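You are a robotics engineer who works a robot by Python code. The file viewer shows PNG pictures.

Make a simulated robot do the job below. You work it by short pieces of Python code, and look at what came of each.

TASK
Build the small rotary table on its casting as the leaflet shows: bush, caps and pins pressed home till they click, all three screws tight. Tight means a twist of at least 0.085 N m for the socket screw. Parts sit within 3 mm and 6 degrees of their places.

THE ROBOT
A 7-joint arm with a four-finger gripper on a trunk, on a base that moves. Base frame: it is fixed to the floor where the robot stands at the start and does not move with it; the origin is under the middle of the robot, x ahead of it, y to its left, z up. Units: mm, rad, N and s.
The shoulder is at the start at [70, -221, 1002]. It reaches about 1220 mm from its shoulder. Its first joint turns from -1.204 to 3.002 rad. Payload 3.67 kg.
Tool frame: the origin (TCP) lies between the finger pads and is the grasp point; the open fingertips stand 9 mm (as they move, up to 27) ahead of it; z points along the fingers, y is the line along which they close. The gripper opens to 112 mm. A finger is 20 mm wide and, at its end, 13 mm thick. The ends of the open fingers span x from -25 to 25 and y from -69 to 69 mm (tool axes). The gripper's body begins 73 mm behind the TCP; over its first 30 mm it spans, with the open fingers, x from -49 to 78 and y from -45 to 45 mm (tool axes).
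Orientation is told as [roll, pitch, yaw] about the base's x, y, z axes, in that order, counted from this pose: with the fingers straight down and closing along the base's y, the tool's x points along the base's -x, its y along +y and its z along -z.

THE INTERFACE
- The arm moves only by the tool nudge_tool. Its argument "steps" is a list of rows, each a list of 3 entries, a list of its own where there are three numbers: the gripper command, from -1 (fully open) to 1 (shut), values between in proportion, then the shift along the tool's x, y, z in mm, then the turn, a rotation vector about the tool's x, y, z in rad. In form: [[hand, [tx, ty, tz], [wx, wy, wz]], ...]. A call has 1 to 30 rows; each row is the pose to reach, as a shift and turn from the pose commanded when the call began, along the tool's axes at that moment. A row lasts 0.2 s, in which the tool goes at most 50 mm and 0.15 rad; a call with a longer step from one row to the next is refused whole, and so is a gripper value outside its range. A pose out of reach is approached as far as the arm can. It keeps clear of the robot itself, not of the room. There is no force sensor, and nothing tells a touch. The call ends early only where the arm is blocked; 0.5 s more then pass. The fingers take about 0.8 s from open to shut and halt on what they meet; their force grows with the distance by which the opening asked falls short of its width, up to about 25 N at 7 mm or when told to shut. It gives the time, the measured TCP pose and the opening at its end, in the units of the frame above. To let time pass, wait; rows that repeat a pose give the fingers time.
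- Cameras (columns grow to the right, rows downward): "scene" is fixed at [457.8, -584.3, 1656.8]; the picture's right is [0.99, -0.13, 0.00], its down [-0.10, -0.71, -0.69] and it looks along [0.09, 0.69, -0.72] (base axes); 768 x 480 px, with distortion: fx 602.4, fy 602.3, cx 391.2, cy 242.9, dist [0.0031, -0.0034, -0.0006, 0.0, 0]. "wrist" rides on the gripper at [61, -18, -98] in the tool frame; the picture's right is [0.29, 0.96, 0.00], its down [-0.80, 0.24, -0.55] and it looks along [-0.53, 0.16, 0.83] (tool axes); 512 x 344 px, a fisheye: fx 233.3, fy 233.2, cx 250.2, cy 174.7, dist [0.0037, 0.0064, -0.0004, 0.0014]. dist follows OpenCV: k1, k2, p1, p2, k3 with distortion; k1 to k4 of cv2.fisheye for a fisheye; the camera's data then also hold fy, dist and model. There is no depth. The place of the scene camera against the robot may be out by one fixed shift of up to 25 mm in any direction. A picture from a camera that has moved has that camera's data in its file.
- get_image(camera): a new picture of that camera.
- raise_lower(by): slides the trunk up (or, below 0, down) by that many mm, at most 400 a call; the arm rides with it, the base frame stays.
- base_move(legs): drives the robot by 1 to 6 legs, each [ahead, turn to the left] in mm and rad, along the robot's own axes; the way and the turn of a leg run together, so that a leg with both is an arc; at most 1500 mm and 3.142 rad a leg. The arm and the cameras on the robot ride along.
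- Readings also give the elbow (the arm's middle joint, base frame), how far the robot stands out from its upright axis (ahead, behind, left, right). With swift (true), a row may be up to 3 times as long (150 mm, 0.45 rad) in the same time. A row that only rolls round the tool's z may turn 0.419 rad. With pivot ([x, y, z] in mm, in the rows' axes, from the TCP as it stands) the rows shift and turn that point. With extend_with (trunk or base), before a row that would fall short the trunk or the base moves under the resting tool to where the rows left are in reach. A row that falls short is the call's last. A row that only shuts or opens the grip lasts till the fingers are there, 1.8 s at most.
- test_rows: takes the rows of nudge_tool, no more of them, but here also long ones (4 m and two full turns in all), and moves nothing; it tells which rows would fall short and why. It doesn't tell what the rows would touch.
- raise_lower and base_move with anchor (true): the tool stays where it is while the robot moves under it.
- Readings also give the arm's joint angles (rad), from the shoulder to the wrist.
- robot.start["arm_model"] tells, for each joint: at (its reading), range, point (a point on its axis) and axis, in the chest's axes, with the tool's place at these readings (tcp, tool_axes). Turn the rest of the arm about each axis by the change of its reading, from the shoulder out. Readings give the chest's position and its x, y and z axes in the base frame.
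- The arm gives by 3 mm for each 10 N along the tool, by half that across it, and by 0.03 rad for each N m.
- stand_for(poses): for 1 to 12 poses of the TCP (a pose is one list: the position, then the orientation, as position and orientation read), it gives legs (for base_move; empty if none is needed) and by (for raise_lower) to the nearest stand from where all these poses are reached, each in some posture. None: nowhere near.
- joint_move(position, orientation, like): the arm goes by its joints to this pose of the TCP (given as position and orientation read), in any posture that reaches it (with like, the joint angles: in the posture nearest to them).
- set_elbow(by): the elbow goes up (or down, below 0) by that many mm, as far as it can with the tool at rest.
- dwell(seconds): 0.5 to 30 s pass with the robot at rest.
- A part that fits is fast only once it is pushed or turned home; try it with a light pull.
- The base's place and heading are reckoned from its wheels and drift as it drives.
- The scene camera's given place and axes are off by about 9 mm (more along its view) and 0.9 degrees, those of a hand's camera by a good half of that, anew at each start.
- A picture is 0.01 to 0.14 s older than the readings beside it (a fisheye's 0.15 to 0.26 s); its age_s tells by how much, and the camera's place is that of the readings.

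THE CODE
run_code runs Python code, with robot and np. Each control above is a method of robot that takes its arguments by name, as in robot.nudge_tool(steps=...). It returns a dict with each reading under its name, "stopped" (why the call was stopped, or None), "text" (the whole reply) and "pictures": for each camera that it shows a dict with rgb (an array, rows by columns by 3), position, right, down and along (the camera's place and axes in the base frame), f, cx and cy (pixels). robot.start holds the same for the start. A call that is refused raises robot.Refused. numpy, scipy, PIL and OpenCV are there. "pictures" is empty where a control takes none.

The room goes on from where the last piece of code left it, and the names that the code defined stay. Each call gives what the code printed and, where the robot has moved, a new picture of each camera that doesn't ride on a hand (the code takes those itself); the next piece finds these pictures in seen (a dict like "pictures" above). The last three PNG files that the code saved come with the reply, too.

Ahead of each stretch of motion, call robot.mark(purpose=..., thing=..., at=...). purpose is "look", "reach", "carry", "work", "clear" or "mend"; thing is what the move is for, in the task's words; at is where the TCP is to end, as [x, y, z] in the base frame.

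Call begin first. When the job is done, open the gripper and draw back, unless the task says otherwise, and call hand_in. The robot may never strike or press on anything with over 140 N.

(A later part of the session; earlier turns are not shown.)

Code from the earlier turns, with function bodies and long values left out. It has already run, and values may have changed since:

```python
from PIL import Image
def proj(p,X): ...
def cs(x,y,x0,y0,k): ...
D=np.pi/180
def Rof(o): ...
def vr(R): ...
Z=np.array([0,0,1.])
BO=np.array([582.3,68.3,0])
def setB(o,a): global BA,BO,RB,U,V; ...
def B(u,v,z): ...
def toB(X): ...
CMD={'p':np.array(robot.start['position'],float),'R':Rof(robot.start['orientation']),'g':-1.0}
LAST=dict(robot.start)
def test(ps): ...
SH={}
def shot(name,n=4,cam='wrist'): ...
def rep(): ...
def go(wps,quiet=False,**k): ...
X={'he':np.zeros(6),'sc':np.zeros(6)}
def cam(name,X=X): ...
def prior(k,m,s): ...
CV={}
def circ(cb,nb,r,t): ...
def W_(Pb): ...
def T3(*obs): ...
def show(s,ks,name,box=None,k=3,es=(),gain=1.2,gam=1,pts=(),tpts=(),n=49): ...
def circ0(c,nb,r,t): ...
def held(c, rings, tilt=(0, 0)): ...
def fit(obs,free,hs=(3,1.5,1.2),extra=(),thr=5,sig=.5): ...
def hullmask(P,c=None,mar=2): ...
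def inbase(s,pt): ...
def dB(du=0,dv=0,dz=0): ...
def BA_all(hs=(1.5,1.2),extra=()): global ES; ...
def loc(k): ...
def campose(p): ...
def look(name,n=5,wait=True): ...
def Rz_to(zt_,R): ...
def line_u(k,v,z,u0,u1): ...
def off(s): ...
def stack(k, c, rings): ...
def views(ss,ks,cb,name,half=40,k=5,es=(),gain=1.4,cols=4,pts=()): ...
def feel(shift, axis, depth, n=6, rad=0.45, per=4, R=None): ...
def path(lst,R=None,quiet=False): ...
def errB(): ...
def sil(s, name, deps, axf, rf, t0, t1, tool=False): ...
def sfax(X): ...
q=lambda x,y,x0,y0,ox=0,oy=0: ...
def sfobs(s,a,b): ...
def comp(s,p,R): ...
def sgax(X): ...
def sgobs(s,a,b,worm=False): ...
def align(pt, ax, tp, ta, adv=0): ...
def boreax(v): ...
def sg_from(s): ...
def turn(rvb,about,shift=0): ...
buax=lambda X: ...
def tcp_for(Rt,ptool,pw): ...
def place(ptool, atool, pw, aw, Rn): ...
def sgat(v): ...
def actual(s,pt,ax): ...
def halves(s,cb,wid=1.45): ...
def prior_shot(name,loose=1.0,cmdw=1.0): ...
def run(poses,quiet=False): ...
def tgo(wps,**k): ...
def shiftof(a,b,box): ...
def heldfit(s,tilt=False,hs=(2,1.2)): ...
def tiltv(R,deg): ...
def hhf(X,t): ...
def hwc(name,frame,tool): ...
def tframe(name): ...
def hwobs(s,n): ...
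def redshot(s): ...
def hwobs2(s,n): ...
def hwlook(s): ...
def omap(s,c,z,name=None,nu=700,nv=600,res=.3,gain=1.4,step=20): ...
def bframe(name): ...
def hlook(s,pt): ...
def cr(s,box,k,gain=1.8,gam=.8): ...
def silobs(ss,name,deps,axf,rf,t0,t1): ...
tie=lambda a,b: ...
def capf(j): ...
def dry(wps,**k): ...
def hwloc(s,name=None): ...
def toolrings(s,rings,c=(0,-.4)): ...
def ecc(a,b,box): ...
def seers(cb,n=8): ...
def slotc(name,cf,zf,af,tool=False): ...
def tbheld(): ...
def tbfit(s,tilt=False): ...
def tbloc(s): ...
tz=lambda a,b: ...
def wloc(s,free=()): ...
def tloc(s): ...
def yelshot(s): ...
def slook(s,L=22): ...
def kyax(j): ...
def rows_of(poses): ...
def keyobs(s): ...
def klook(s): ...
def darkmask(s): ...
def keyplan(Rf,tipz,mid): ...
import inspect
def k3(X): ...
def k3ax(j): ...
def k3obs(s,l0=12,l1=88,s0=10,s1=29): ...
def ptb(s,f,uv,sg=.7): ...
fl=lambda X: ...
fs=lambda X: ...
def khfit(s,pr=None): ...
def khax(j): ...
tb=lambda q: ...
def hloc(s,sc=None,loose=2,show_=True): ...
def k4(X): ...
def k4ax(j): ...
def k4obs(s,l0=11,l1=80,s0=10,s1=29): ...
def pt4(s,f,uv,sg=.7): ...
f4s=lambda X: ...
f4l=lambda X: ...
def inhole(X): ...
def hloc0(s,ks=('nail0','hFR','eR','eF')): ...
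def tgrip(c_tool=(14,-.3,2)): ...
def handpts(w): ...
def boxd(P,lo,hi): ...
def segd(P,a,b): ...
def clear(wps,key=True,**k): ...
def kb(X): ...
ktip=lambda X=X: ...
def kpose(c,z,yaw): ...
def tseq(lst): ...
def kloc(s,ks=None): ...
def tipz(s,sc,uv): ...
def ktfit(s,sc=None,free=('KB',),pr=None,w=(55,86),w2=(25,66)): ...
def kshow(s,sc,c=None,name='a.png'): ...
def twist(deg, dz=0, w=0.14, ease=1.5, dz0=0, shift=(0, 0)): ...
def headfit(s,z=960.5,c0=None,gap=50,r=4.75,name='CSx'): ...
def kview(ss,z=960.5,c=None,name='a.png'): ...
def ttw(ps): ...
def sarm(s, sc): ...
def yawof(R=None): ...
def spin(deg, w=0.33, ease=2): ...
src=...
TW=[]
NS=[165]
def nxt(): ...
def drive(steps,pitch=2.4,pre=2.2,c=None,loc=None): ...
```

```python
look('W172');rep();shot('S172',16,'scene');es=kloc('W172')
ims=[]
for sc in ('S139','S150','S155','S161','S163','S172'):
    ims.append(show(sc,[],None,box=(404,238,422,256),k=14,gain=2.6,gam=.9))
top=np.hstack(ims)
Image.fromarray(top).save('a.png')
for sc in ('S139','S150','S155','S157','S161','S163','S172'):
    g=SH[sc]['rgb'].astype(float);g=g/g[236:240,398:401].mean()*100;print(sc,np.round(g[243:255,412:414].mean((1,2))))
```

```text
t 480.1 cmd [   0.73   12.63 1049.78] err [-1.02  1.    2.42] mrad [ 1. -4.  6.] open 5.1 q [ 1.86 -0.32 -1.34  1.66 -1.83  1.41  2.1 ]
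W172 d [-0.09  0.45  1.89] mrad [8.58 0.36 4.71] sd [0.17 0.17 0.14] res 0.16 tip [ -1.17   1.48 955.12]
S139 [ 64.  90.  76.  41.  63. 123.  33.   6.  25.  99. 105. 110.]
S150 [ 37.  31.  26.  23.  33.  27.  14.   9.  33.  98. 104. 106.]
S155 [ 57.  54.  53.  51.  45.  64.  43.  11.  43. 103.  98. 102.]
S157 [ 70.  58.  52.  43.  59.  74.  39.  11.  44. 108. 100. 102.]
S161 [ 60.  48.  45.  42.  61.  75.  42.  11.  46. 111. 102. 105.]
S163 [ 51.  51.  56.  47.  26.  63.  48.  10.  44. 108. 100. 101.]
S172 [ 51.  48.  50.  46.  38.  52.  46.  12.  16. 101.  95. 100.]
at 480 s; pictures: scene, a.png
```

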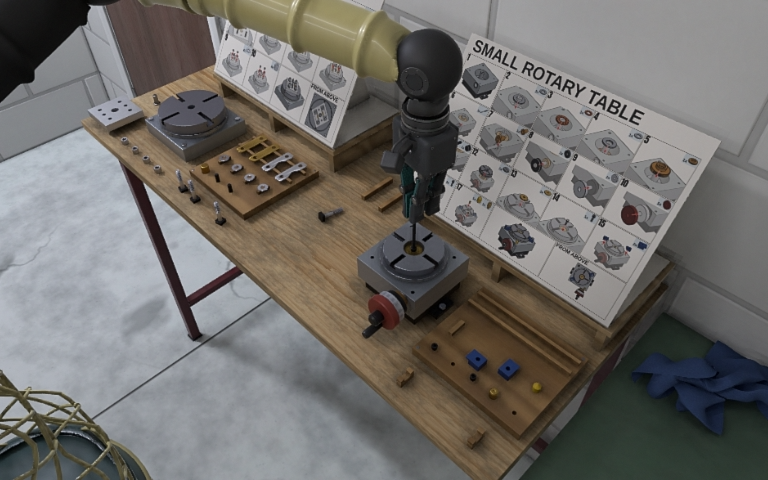

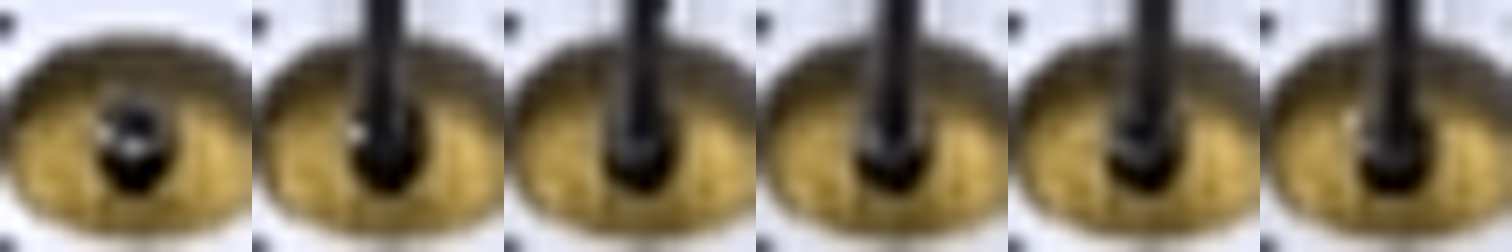

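```python
def rings(c,zs,r): return np.vstack([circ([c[0],c[1],z],Z,r,np.linspace(0,6.283,17)) for z in zs])
ims=[]
for s,c,zs in (('W142',X['SC1'],(885.3,879.3)),('W91',X['SC3'],(885.3,879.3)),('W114',X['SC1'],(885.3,879.3)),('W139b',X['CS'],(960.5,954.5))):
    uv=proj(cam(s),B(*c,zs[0]-4))[0].round().astype(int);box=(uv[0]-14,uv[1]-14,uv[0]+14,uv[1]+14)
    ims.append(np.vstack([show(s,kk,None,box=box,k=14,gain=3,gam=.8) for kk in ([rings(c,zs,4.7)]+([rings(X['BW'],(951,),14.95),rings(X['CS'],(951,),3)] if s=='W139b' else [rings(c,(874.9,),2.9)]),[])]))
Image.fromarray(np.hstack(ims)).save('a.png')
show('W139b',[rings(X['BW'],(951,),14.95),rings(X['BW'],(949,),14.95),'TB_1'],'b.png',box=(285,88,328,132),k=20,gain=2,gam=.8);
```

```text
at 480 s; pictures: a.png, b.png
```

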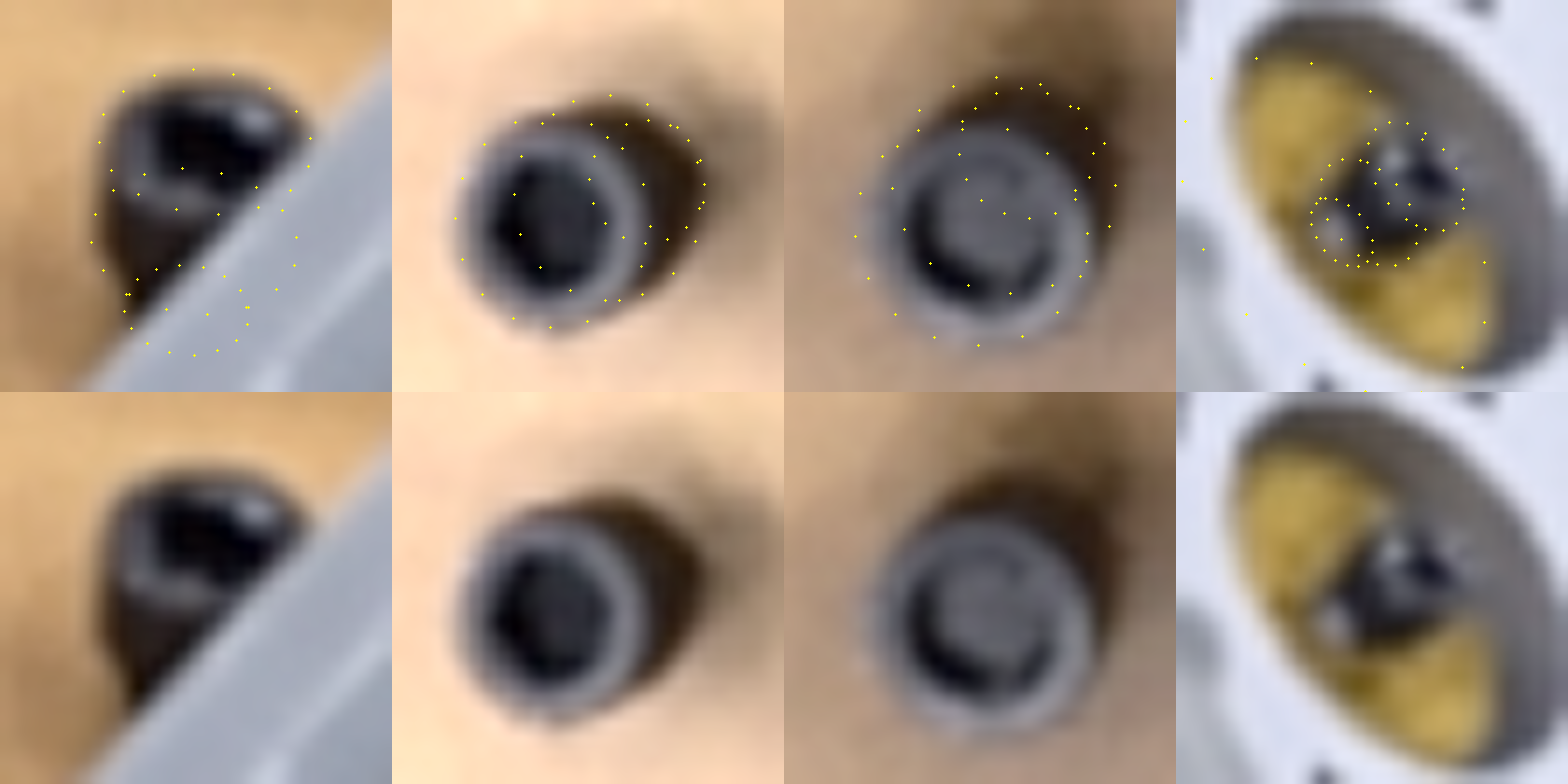

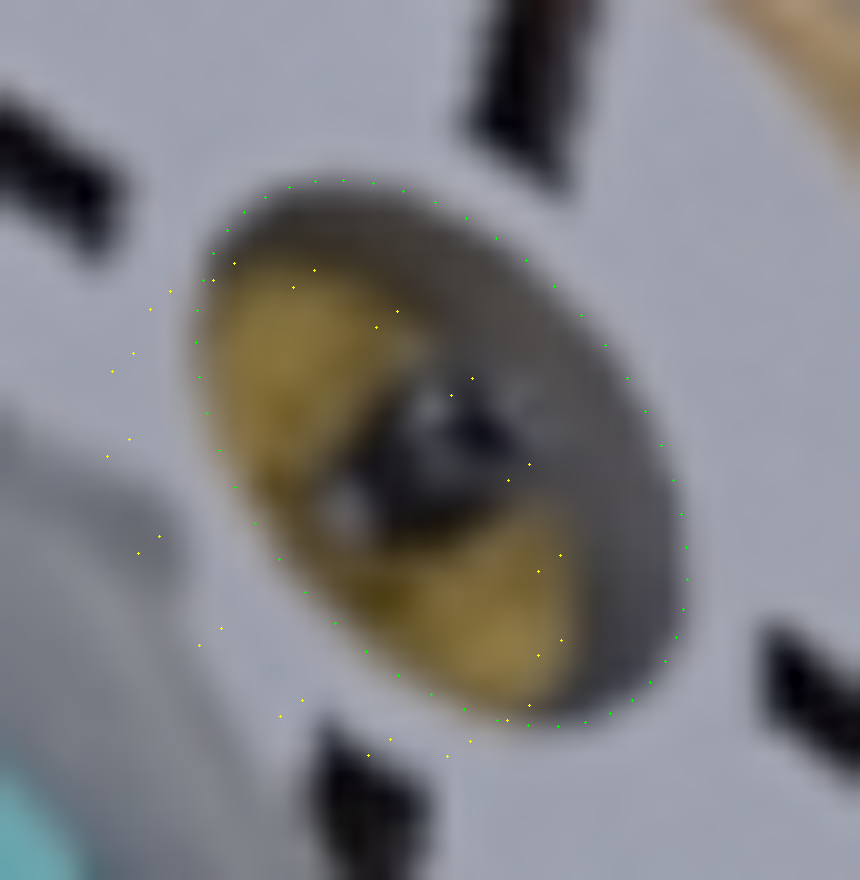

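```python
NS[0]=173
import io,contextlib
def drive(steps,pitch=1.1,pre=2.2,loc=None):
    for st in steps:
        dz0=0
        if TW and TW[-1][0]==drive.run: dz0=np.clip(pre-TW[-1][3],-.4,.4)*.7
        ps=twist(st,dz=pitch*st/360,dz0=dz0,w=.145,ease=1.0)
        t=test([p[:2] for p in ps])
        if 'every row is in reach' not in t: print('end of the wrist',t[:120]);return 'end'
        run(ps,quiet=True);s=nxt();look(s,wait=False)
        with contextlib.redirect_stdout(io.StringIO()): (loc or kloc)(s)
        lag=(vr(Rof(LAST['orientation'])@CMD['R'].T)@Z)*1000;tp=inbase(s,ktip())
        TW.append((drive.run,yawof(),tp[2],X['T'+s][2],lag,X['T'+s][5],LAST['opening'],s))
        print(s,'yaw %.0f'%(yawof()%360),'tip',tp,'preload %.1f'%X['T'+s][2],'lag read %.0f cam %.1f'%(lag,X['T'+s][5]),'open',LAST['opening'],'q7',LAST['joint angles'][6])
        if LAST['opening']>5.3 or lag>11: return 'load'
    return 'done'
drive.run=1
r=drive([38]);print(r)
def rewind(c,back=308,loc=None):
    y=yawof();tc=toB(CMD['p']+CMD['R']@ktip());s0=TW[-1][-1];zf=TW[-1][2]
    go([kpose(tc[:2],zf+6.3,y+5)+(None,3)],quiet=True)
    spin(-(back-5))
    s=nxt();look(s);(loc or kloc)(s);tp=inbase(s,ktip());d=np.array(c)-tp[:2];h=tp[2]-zf
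    path([(d[0]*.6,d[1]*.6,-.7),(*d,-1.8),(*d,-3),(*d,-4.4),(*d,-h+.9),(*d,-h-1)])
    s=nxt();look(s);(loc or kloc)(s);tp=inbase(s,ktip());print('floor was',zf,'now',tp[2]);drive.run+=1
    return s,tp[2]-zf
if r=='done':
    s,e=rewind(np.array([-.9,1.05]));kview([s],z=958.6)
```

```text
W173 yaw 312 tip [ -1.36   1.06 954.93] preload 1.9 lag read 2 cam 5.8 open 5.1 q7 2.749
done
t 487.7 cmd [  11.31   -1.62 1057.68] err [-1.37  2.05  0.12] mrad [-8.  3. -3.] open 5.1 q [ 2.3  -0.06 -0.78  1.67 -2.41  0.97 -2.33]
W174 d [1.87 0.31 0.61] mrad [ 1.8  10.73 -2.59] sd [0.19 0.18 0.14] res 0.2 tip [ -0.27   0.73 961.98]
t 489.5 cmd [  10.68   -1.3  1049.63] err [0.12 2.33 1.57] mrad [-3.  2. -1.] open 5.1 q [ 2.3  -0.06 -0.77  1.68 -2.41  0.96 -2.33]
W175 d [1.41 0.23 1.72] mrad [ 3.75  8.97 -4.75] sd [0.18 0.17 0.14] res 0.21 tip [ -1.18   1.19 955.03]
floor was 954.9325763423799 now 955.0263389537504
at 490 s; pictures: scene, a.png
```

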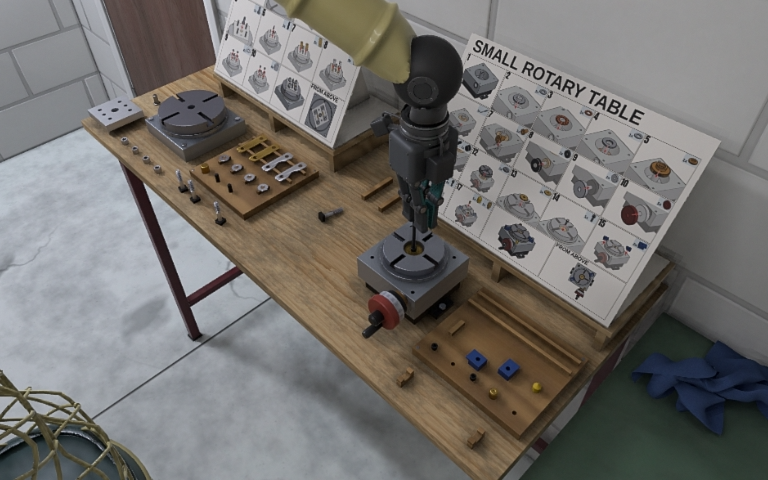

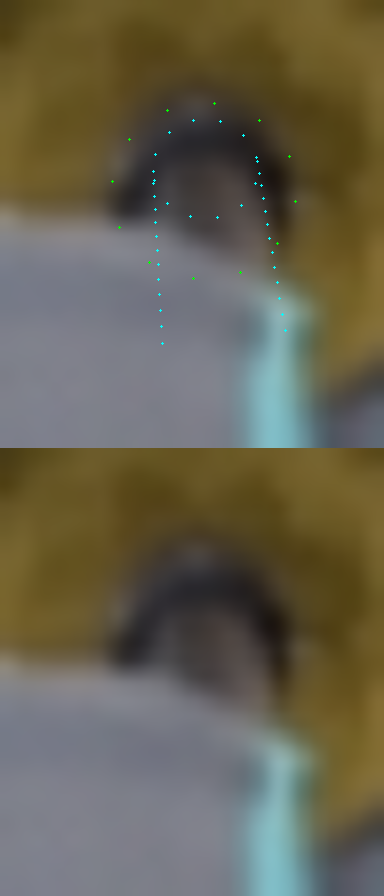

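```python
r=drive([40]+[33.5]*8);print(r)
```

```text
W176 yaw 220 tip [ -1.41   1.54 955.34] preload 2.1 lag read 1 cam 14.0 open 5.1 q7 -1.752
W177 yaw 186 tip [ -0.92   0.88 955.34] preload 2.3 lag read -2 cam 4.0 open 5.1 q7 -1.232
W178 yaw 153 tip [ -1.14   0.68 955.15] preload 2.2 lag read 4 cam 26.7 open 5.1 q7 -0.684
W179 yaw 119 tip [ -1.54   0.28 955.38] preload 2.6 lag read -2 cam 5.8 open 5.1 q7 -0.113
W180 yaw 86 tip [ -2.31   0.42 955.01] preload 2.2 lag read 5 cam 31.1 open 5.1 q7 0.45
W181 yaw 52 tip [ -2.56   1.45 954.64] preload 2.0 lag read 6 cam 46.1 open 5.1 q7 1.031
W182 yaw 19 tip [ -1.91   2.08 954.52] preload 2.1 lag read 5 cam 49.6 open 5.1 q7 1.613
W183 yaw 345 tip [ -1.2    2.17 954.27] preload 2.0 lag read 1 cam 51.5 open 5.1 q7 2.178
W184 yaw 312 tip [ -1.26   1.18 954.03] preload 1.9 lag read -4 cam 5.1 open 5.1 q7 2.754
done
at 504 s; pictures: scene
```

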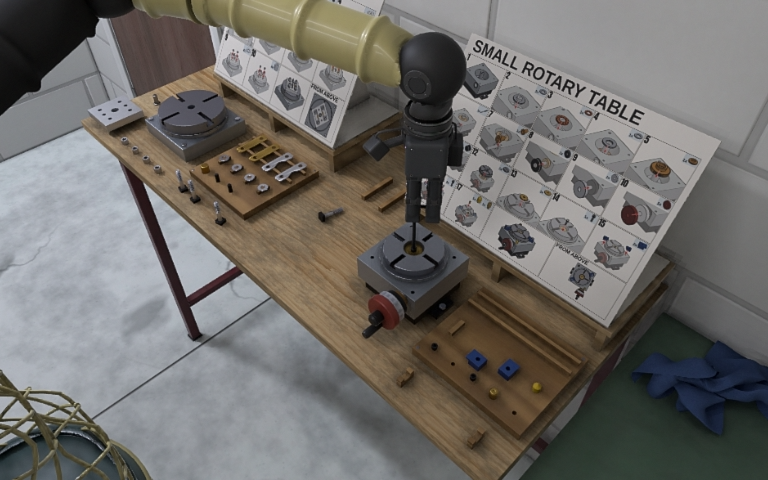

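```python
s,e=rewind(np.array([-.9,1.05]))
if e<.7:
    r=drive([38]+[30]*9);print(r)
```

```text
t 511.1 cmd [  10.68   -1.3  1056.78] err [-0.78  1.5   0.22] mrad [-4.  4. -2.] open 5.1 q [ 2.31 -0.06 -0.77  1.68 -2.41  0.97 -2.33]
W185 d [ 1.26  0.11 -0.14] mrad [ 2.77 12.21 -4.68] sd [0.19 0.18 0.15] res 0.19 tip [ -1.64   0.97 960.35]
t 513.1 cmd [  11.43   -1.22 1049.46] err [-1.67  2.05  1.44] mrad [-1.  2. -4.] open 5.1 q [ 2.3  -0.06 -0.77  1.68 -2.41  0.96 -2.33]
W186 d [1.17 0.54 0.94] mrad [ 1.66 14.45 -4.54] sd [0.18 0.17 0.14] res 0.18 tip [ -1.2    1.37 954.14]
floor was 954.0302518132447 now 954.1384793421253
W187 yaw 222 tip [ -1.04   1.59 954.45] preload 1.3 lag read 5 cam 4.3 open 5.1 q7 -1.787
W188 yaw 192 tip [ -0.67   0.68 954.46] preload 1.8 lag read -3 cam -1.3 open 5.1 q7 -1.312
W189 yaw 162 tip [ -0.67   0.75 954.19] preload 1.9 lag read 4 cam 37.0 open 5.1 q7 -0.834
W190 yaw 132 tip [ -0.74   0.43 954.28] preload 2.4 lag read -1 cam 6.0 open 5.1 q7 -0.332
W191 yaw 102 tip [ -0.98   0.31 954.19] preload 2.3 lag read 2 cam 5.4 open 5.1 q7 0.182
W192 yaw 72 tip [ -1.45   0.56 953.97] preload 2.2 lag read 1 cam 7.2 open 5.1 q7 0.698
W193 yaw 42 tip [ -1.55   0.91 953.84] preload 2.2 lag read -1 cam 4.8 open 5.1 q7 1.22
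W194 yaw 12 tip [ -1.39   1.5  953.55] preload 2.0 lag read 6 cam 53.0 open 5.1 q7 1.724
W195 yaw 342 tip [ -1.08   1.44 953.36] preload 2.0 lag read -3 cam 3.7 open 5.1 q7 2.244
W196 yaw 312 tip [ -0.95   1.28 953.2 ] preload 2.0 lag read 2 cam 3.1 open 5.1 q7 2.745
done
at 528 s; pictures: scene
```

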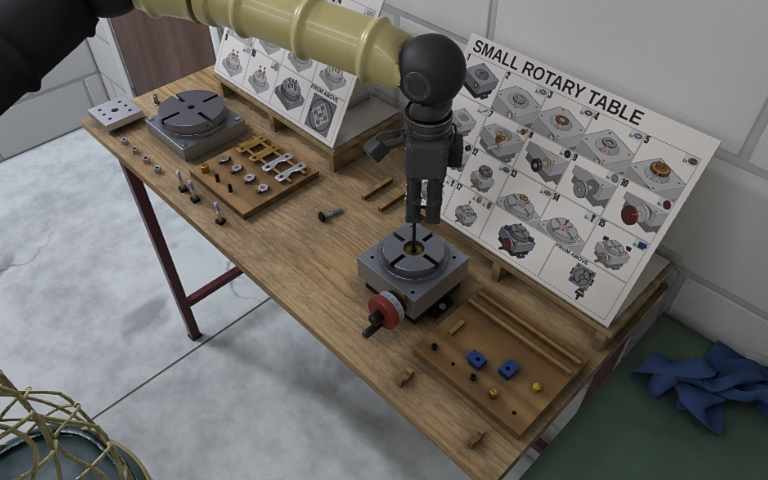

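```python
s=nxt();look(s,wait=False);shot('S197',16,'scene');kloc(s);zs,v=sarm(s,'S197');print(np.c_[zs,v][16:80:4].T.round(0))
zs,v=sarm('W161','S161');print(v[16:80:4].round(0))
Image.fromarray(np.hstack([show(sc,[],None,box=(404,238,422,256),k=20,gain=2.6,gam=.9) for sc in ('S139','S161','S172','S197')])).save('a.png')
```

```text
W197 d [0.27 0.16 2.02] mrad [5.53 2.63 3.07] sd [0.17 0.16 0.12] res 0.14 tip [ -0.95   1.28 953.2 ]
[[ -4.  -3.  -2.  -1.   0.   1.   2.   3.   4.   5.   6.   7.   8.   9.  10.  11.]
 [182. 189. 165. 113.  62.  25.   4.  -1.   4.  18.  43.  73.  93.  97.  93.  89.]]
[164. 173. 160. 124.  76.  33.   7.   0.   1.   9.  33.  63.  78.  79.  79.  84.]
at 528 s; pictures: a.png
```

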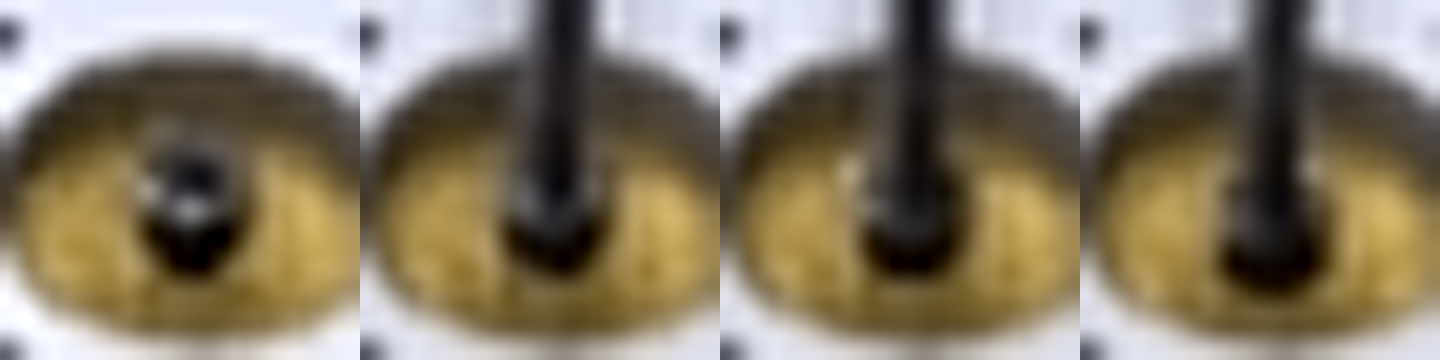

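```python
s,e=rewind(np.array([-.9,1.05]))
if e<.7:
    r=drive([38]+[30]*9);print(r)
```

```text
t 534.2 cmd [  11.43   -1.22 1055.95] err [-0.39  2.07  0.45] mrad [-4.  3. -6.] open 5.1 q [ 2.3  -0.07 -0.78  1.68 -2.4   0.97 -2.34]
W198 d [ 1.43  0.27 -0.25] mrad [ 2.25 13.83 -6.08] sd [0.18 0.18 0.14] res 0.22 tip [ -0.89   1.17 959.44]
t 536.0 cmd [  11.41   -1.35 1048.71] err [-0.85  0.78  1.79] mrad [-1.  7.  4.] open 5.1 q [ 2.29 -0.06 -0.78  1.68 -2.4   0.96 -2.35]
W199 d [1.45 0.19 0.85] mrad [ 4.97 13.21  1.48] sd [0.17 0.16 0.14] res 0.19 tip [ -0.83   1.14 953.3 ]
floor was 953.2027045860422 now 953.297728669956
W200 yaw 222 tip [ -0.91   1.19 953.59] preload 1.3 lag read -2 cam -0.8 open 5.1 q7 -1.791
W201 yaw 192 tip [ -0.73   0.66 953.91] preload 2.0 lag read 2 cam 15.3 open 5.1 q7 -1.321
W202 yaw 162 tip [ -0.77   0.58 953.5 ] preload 1.8 lag read 2 cam 30.7 open 5.1 q7 -0.84
W203 yaw 132 tip [ -0.93   0.25 953.49] preload 2.2 lag read 2 cam 11.1 open 5.1 q7 -0.335
W204 yaw 102 tip [ -1.26   0.28 953.41] preload 2.3 lag read 3 cam 4.1 open 5.1 q7 0.178
W205 yaw 72 tip [ -1.77   0.51 953.18] preload 2.2 lag read 3 cam 57.2 open 5.1 q7 0.695
W206 yaw 42 tip [ -1.53   1.04 952.97] preload 2.1 lag read 3 cam 36.6 open 5.1 q7 1.213
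W207 yaw 12 tip [ -1.25   1.1  952.68] preload 2.0 lag read -5 cam 2.2 open 5.1 q7 1.73
W208 yaw 342 tip [ -0.74   1.19 952.49] preload 2.0 lag read 8 cam 19.3 open 5.1 q7 2.236
W209 yaw 312 tip [ -0.23   0.83 952.51] preload 2.2 lag read 17 cam 35.5 open 5.6 q7 2.733
load
at 550 s; pictures: scene
```

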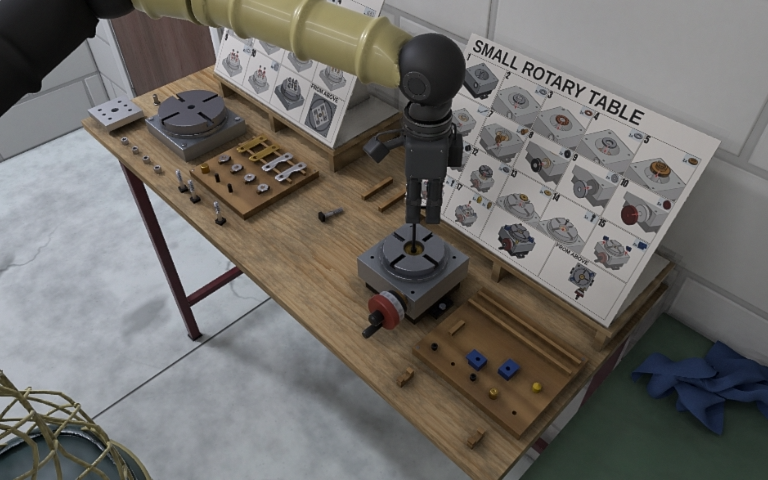

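```python
s=nxt();look(s);rep();shot('S210',16,'scene');kloc(s);print('no-load lag at this yaw: W161 1.5, W197 3.1')
kshow(s,'S210');
```

```text
t 550.8 cmd [   8.09    9.15 1046.8 ] err [-0.22  0.14  1.2 ] mrad [-4. -5. 15.] open 5.6 q [ 1.81 -0.31 -1.4   1.66 -1.8   1.45  2.74]
W210 d [0.7  0.37 2.16] mrad [ 0.36 -0.63 13.75] sd [0.17 0.16 0.12] res 0.13 tip [ -0.12   0.77 952.5 ]
no-load lag at this yaw: W161 1.5, W197 3.1
at 551 s; pictures: scene, a.png
```

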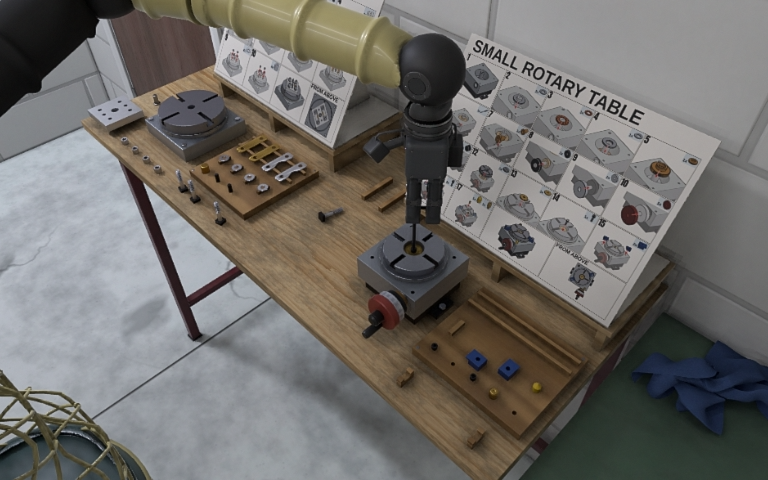

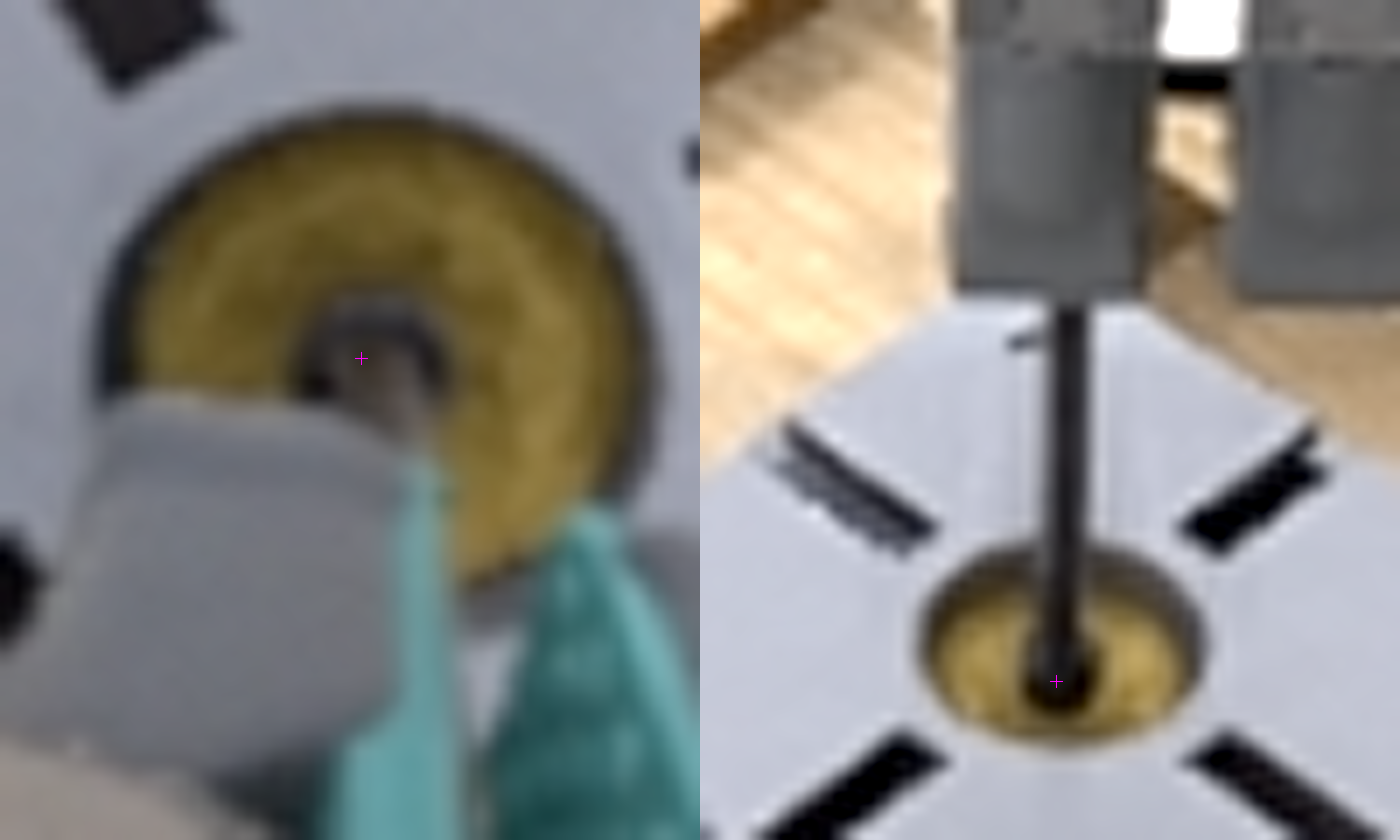

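```python
print(seers([269.5,-72.8,875],14))
print([(k,X[k]) for k in ('PN','PN_0','PN_1','PN_2')])
kph=stack('PH',[269.5,-72.8],[(3.0,874.9)])
ss=['W144','W116','W113','W146','W145','W109','W148','W114']
views(ss,kph,[269.5,-72.8,875],'a.png',half=14,k=12,gain=1.8)
```

```text
[(112, 'W33'), (114, 'W32'), (135, 'W31'), (153, 'W91'), (153, 'W92'), (174, 'W11'), (176, 'W12'), (177, 'W90'), (178, 'W117'), (179, 'W116'), (183, 'W114'), (192, 'W113'), (208, 'W118'), (212, 'W115')]
[('PN', array([269.63, -73.22])), ('PN_0', array([  6.54, 877.04])), ('PN_1', array([  5.52, 910.07])), ('PN_2', array([  6.54, 908.3 ]))]
at 551 s; pictures: a.png
```

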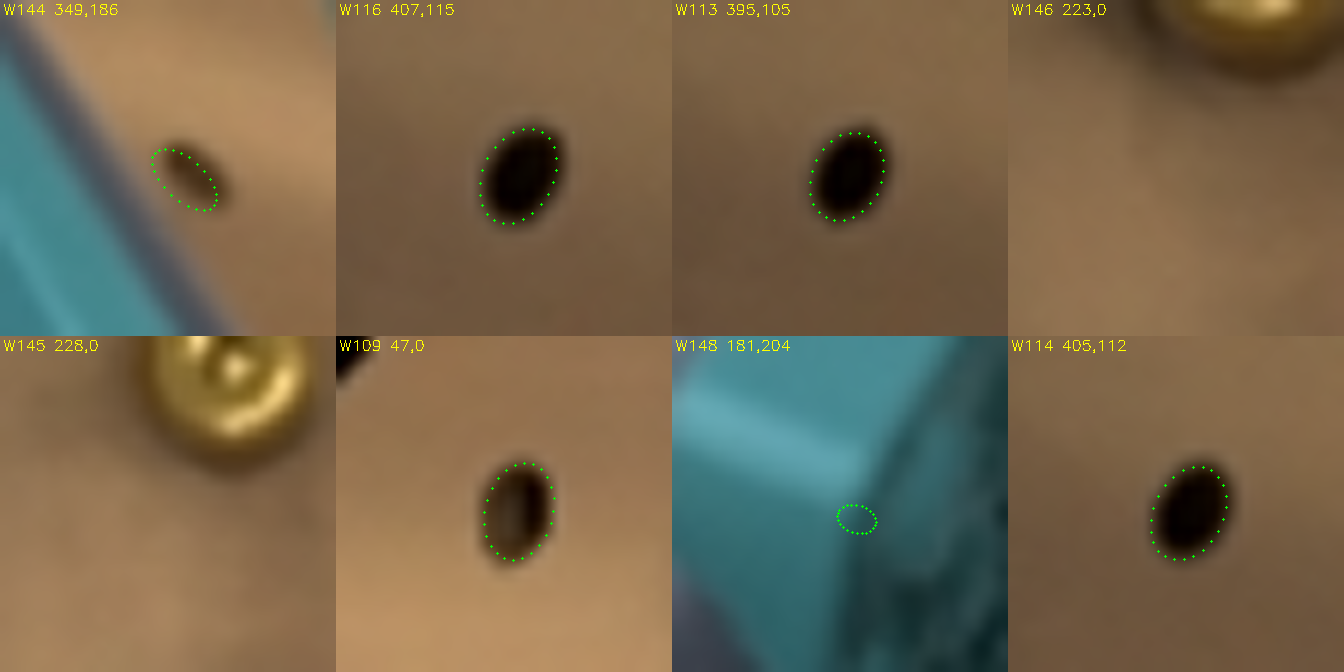

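```python
es=fit([(s,'PH_0') for s in ('W116','W113','W109','W114')],['PH','PH_0'],extra=[prior('PH_0',[3,874.9],[1,.1])])
X['TH2']=X['TH'].copy();kk=stack('TH2',X['TH'],[(3,874.9)]);print(X['TH_0'])
print(CV['c10'][0],[X[k] for k in CV['c10'][0]],[X[k] for k in CV['c20'][0]])
print(seers([181,-47,885],12));print(seers([222,-28,885],12));print(seers([231,-74,885],12))
views(['W116','W91','W109','W146','W144','W90','W33','W113'],['c10'],[179,-47,884],'a.png',half=32,k=6,gain=1.8)
views(['W116','W91','W109','W146','W18','W90','W33','W113'],['c20'],[222,-26,884],'b.png',half=32,k=6,gain=1.8)
views(['W116','W91','W109','W146','W32','W90','W33','W113'],[],[231,-73,882],'c.png',half=24,k=8,gain=1.6)
```

```text
fit res 0.053 {'PH': ([269.86, -72.61], [0.13, 0.09]), 'PH_0': ([3.0, 874.9], [0.06, 0.1])}
[  2.95 874.9 ]
['c1', 'c1_r0'] [array([180.99, -47.41, 888.22]), array([3.29])] [array([222.55, -28.75, 888.12]), array([3.36])]
[(107, 'W18'), (120, 'W117'), (121, 'W116'), (125, 'W114'), (130, 'W17'), (138, 'W113'), (147, 'W91'), (147, 'W92'), (148, 'W109'), (149, 'W110'), (159, 'W118'), (162, 'W33')]
[(106, 'W18'), (130, 'W11'), (130, 'W17'), (132, 'W12'), (134, 'W91'), (134, 'W92'), (136, 'W117'), (137, 'W116'), (141, 'W114'), (147, 'W33'), (148, 'W32'), (152, 'W113')]
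[(119, 'W33'), (120, 'W32'), (138, 'W31'), (147, 'W117'), (148, 'W116'), (152, 'W114'), (157, 'W11'), (158, 'W12'), (162, 'W113'), (165, 'W90'), (166, 'W93'), (169, 'W109')]
at 551 s; pictures: a.png, b.png, c.png
```

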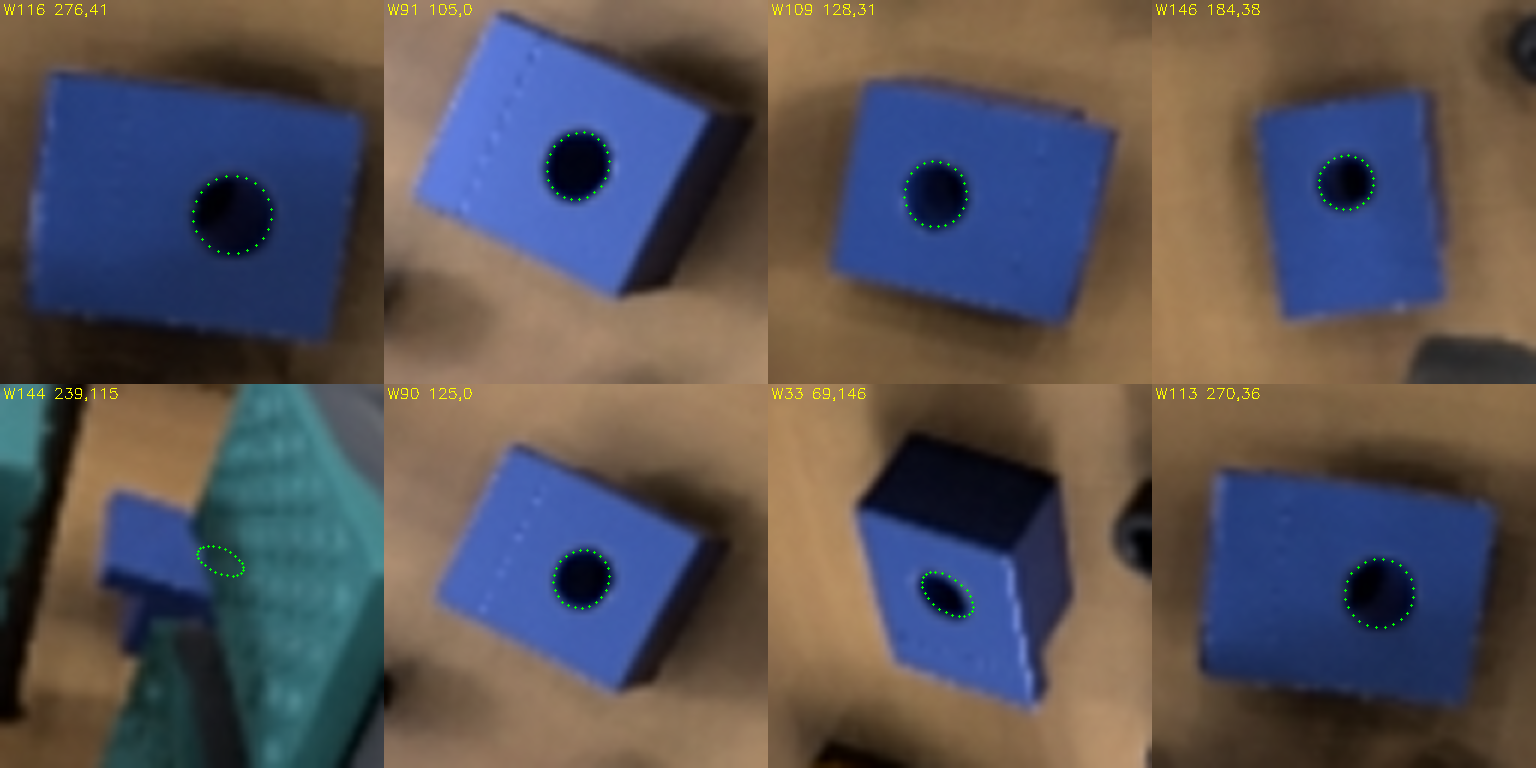

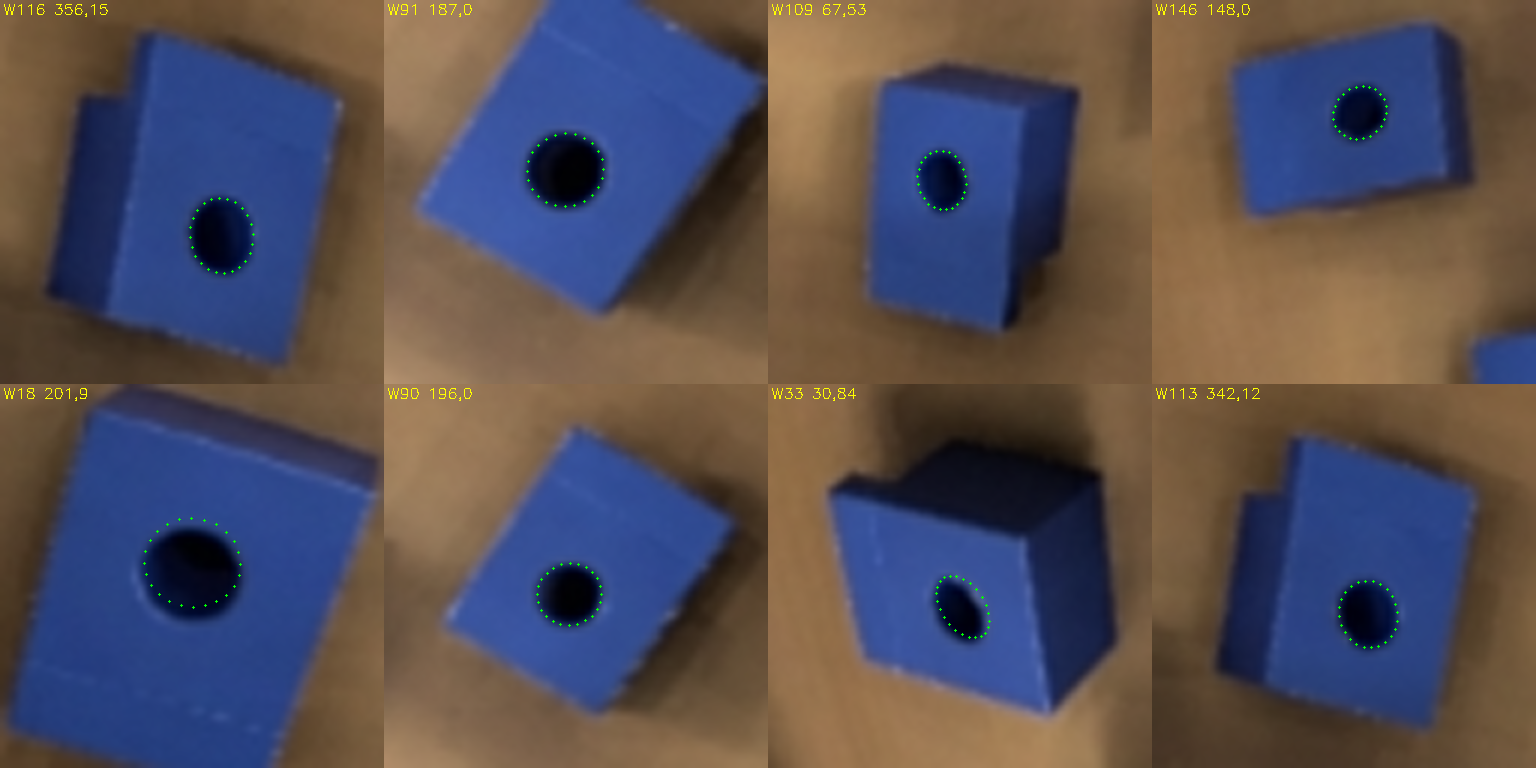

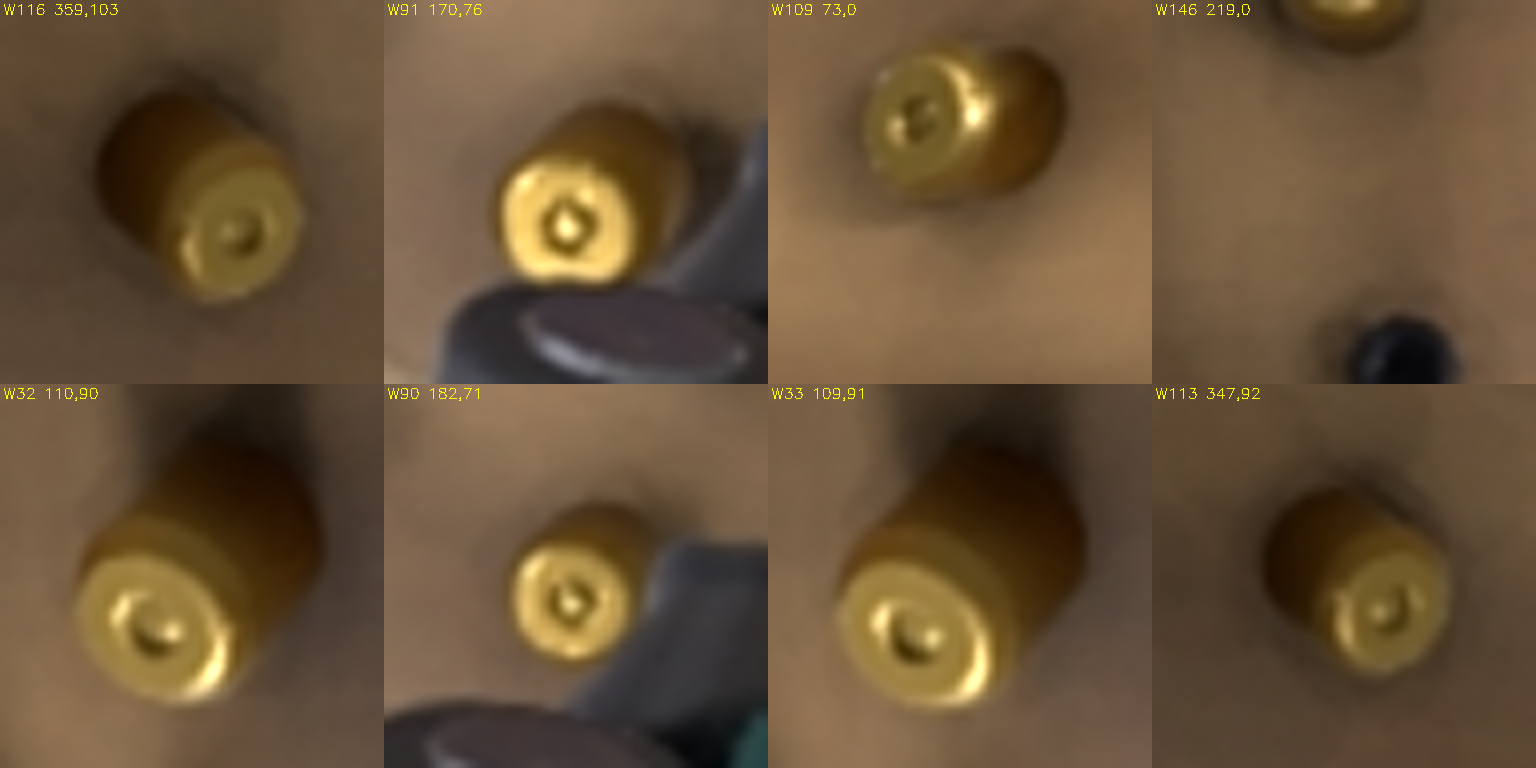

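```python
X['CL']=np.array([9.3,15.3,9.2,9.3,13.3,4.5])  # back, nose end, half width, body front, height, nose thickness
def clamp(k,ang,tool=False):
    # k: key of (u,v,ztop); top outline
    X[k+'a']=np.array([ang],float);ks=[]
    def pts(X):
        a=X[k+'a'][0]*D;n=np.array([np.cos(a),np.sin(a),0]);m=np.array([-n[1],n[0],0]);b,e,w=X['CL'][:3];c=X[k]
        return [c+n*x+m*y for x,y in ((-b,-w),(e,-w),(e,w),(-b,w))]
    for i in range(4):
        CV[f'{k}e{i}']=([k,k+'a','CL'],lambda X,t,i=i:(lambda P:BO+(P[i]+(P[(i+1)%4]-P[i])*(.08+.84*t[:,None]))@RB.T)(pts(X)),False);ks.append(f'{k}e{i}')
    return ks
kc1=clamp('c1',180);kc2=clamp('c2',90)
ob=[(s,k) for s in ('W116','W91','W109','W146','W90','W113') for k in kc1+kc2]
es=fit(ob,['c1a','c2a','CL'],hs=(4,2,1.2),extra=[prior('CL',X['CL'],[9,9,9,.01,.01,.01])])
def cwire(k):
    a=X[k+'a'][0]*D;n=np.array([np.cos(a),np.sin(a),0]);m=np.array([-n[1],n[0],0]);b,e,w,f,h,t=X['CL'];c=X[k]
    return np.array([W_(c+n*x+m*y-Z*z) for y in(-w,w) for x,z in ((-b,0),(-b,h),(f,h),(f,t),(e,t),(e,0))])
ims=[]
for s,k in (('W116','c2'),('W109','c2'),('W33','c2'),('W144','c1'),('W33','c1'),('W91','c1')):
    uv=proj(cam(s),W_(X[k]-[0,0,4]))[0].round().astype(int);uv=np.maximum(uv,35);ims.append(show(s,[k+f'e{i}' for i in range(4)],None,box=(uv[0]-35,uv[1]-35,uv[0]+35,uv[1]+35),k=7,gain=2,gam=.8,n=6,pts=cwire(k)))
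Image.fromarray(np.vstack([np.hstack(ims[:3]),np.hstack(ims[3:])])).save('a.png')
P,e=T3(('W116',cs(238,234,359,103,8)),('W91',cs(567-384,226,170,76,8)),('W109',cs(917-768,120,73,0,8)),('W32',cs(153,627-384,110,90,8)));print(P,e)
kol=stack('OL',P,[(4.8,P[2]),(5.8,P[2]-2.5),(5.8,876)])
ob=[]
for s in ('W116','W32','W90','W113','W109'):
    near,far=halves(s,P);ob+=[(s,'OL_0',far),(s,'OL_2',(near[0]+.3,near[1]-.3))]+([(s,'OL_0',near)] if s in('W32','W90') else [])
ob+=silobs(['W116','W32','W113'],'ols',['OL','OL_2'],lambda X:(W_([*X['OL'],877]),Z),lambda X:X['OL_2'][0],0,8)
es=fit(ob,['OL','OL_0','OL_2'],hs=(3,1.5,1.2))
views(['W116','W91','W109','W32','W90','W113'],kol,[*X['OL'],882],'b.png',half=22,k=9,es=es,cols=3)
```

```text
fit res 0.149 {'c1a': ([178.3], [0.17]), 'CL': ([9.97, 16.1, 9.99, 9.3, 13.3, 4.5], [0.03, 0.03, 0.02, 0.01, 0.01, 0.01]), 'c2a': ([87.29], [0.19])}
[231.35 -72.92 888.25] [0.31 0.58 0.39 0.38]
fit res 0.102 {'OL': ([231.43, -72.78], [0.06, 0.06]), 'OL_0': ([5.14, 888.49], [0.05, 0.09]), 'OL_2': ([6.42, 875.68], [0.12, 0.27])}
at 551 s; pictures: a.png, b.png
```

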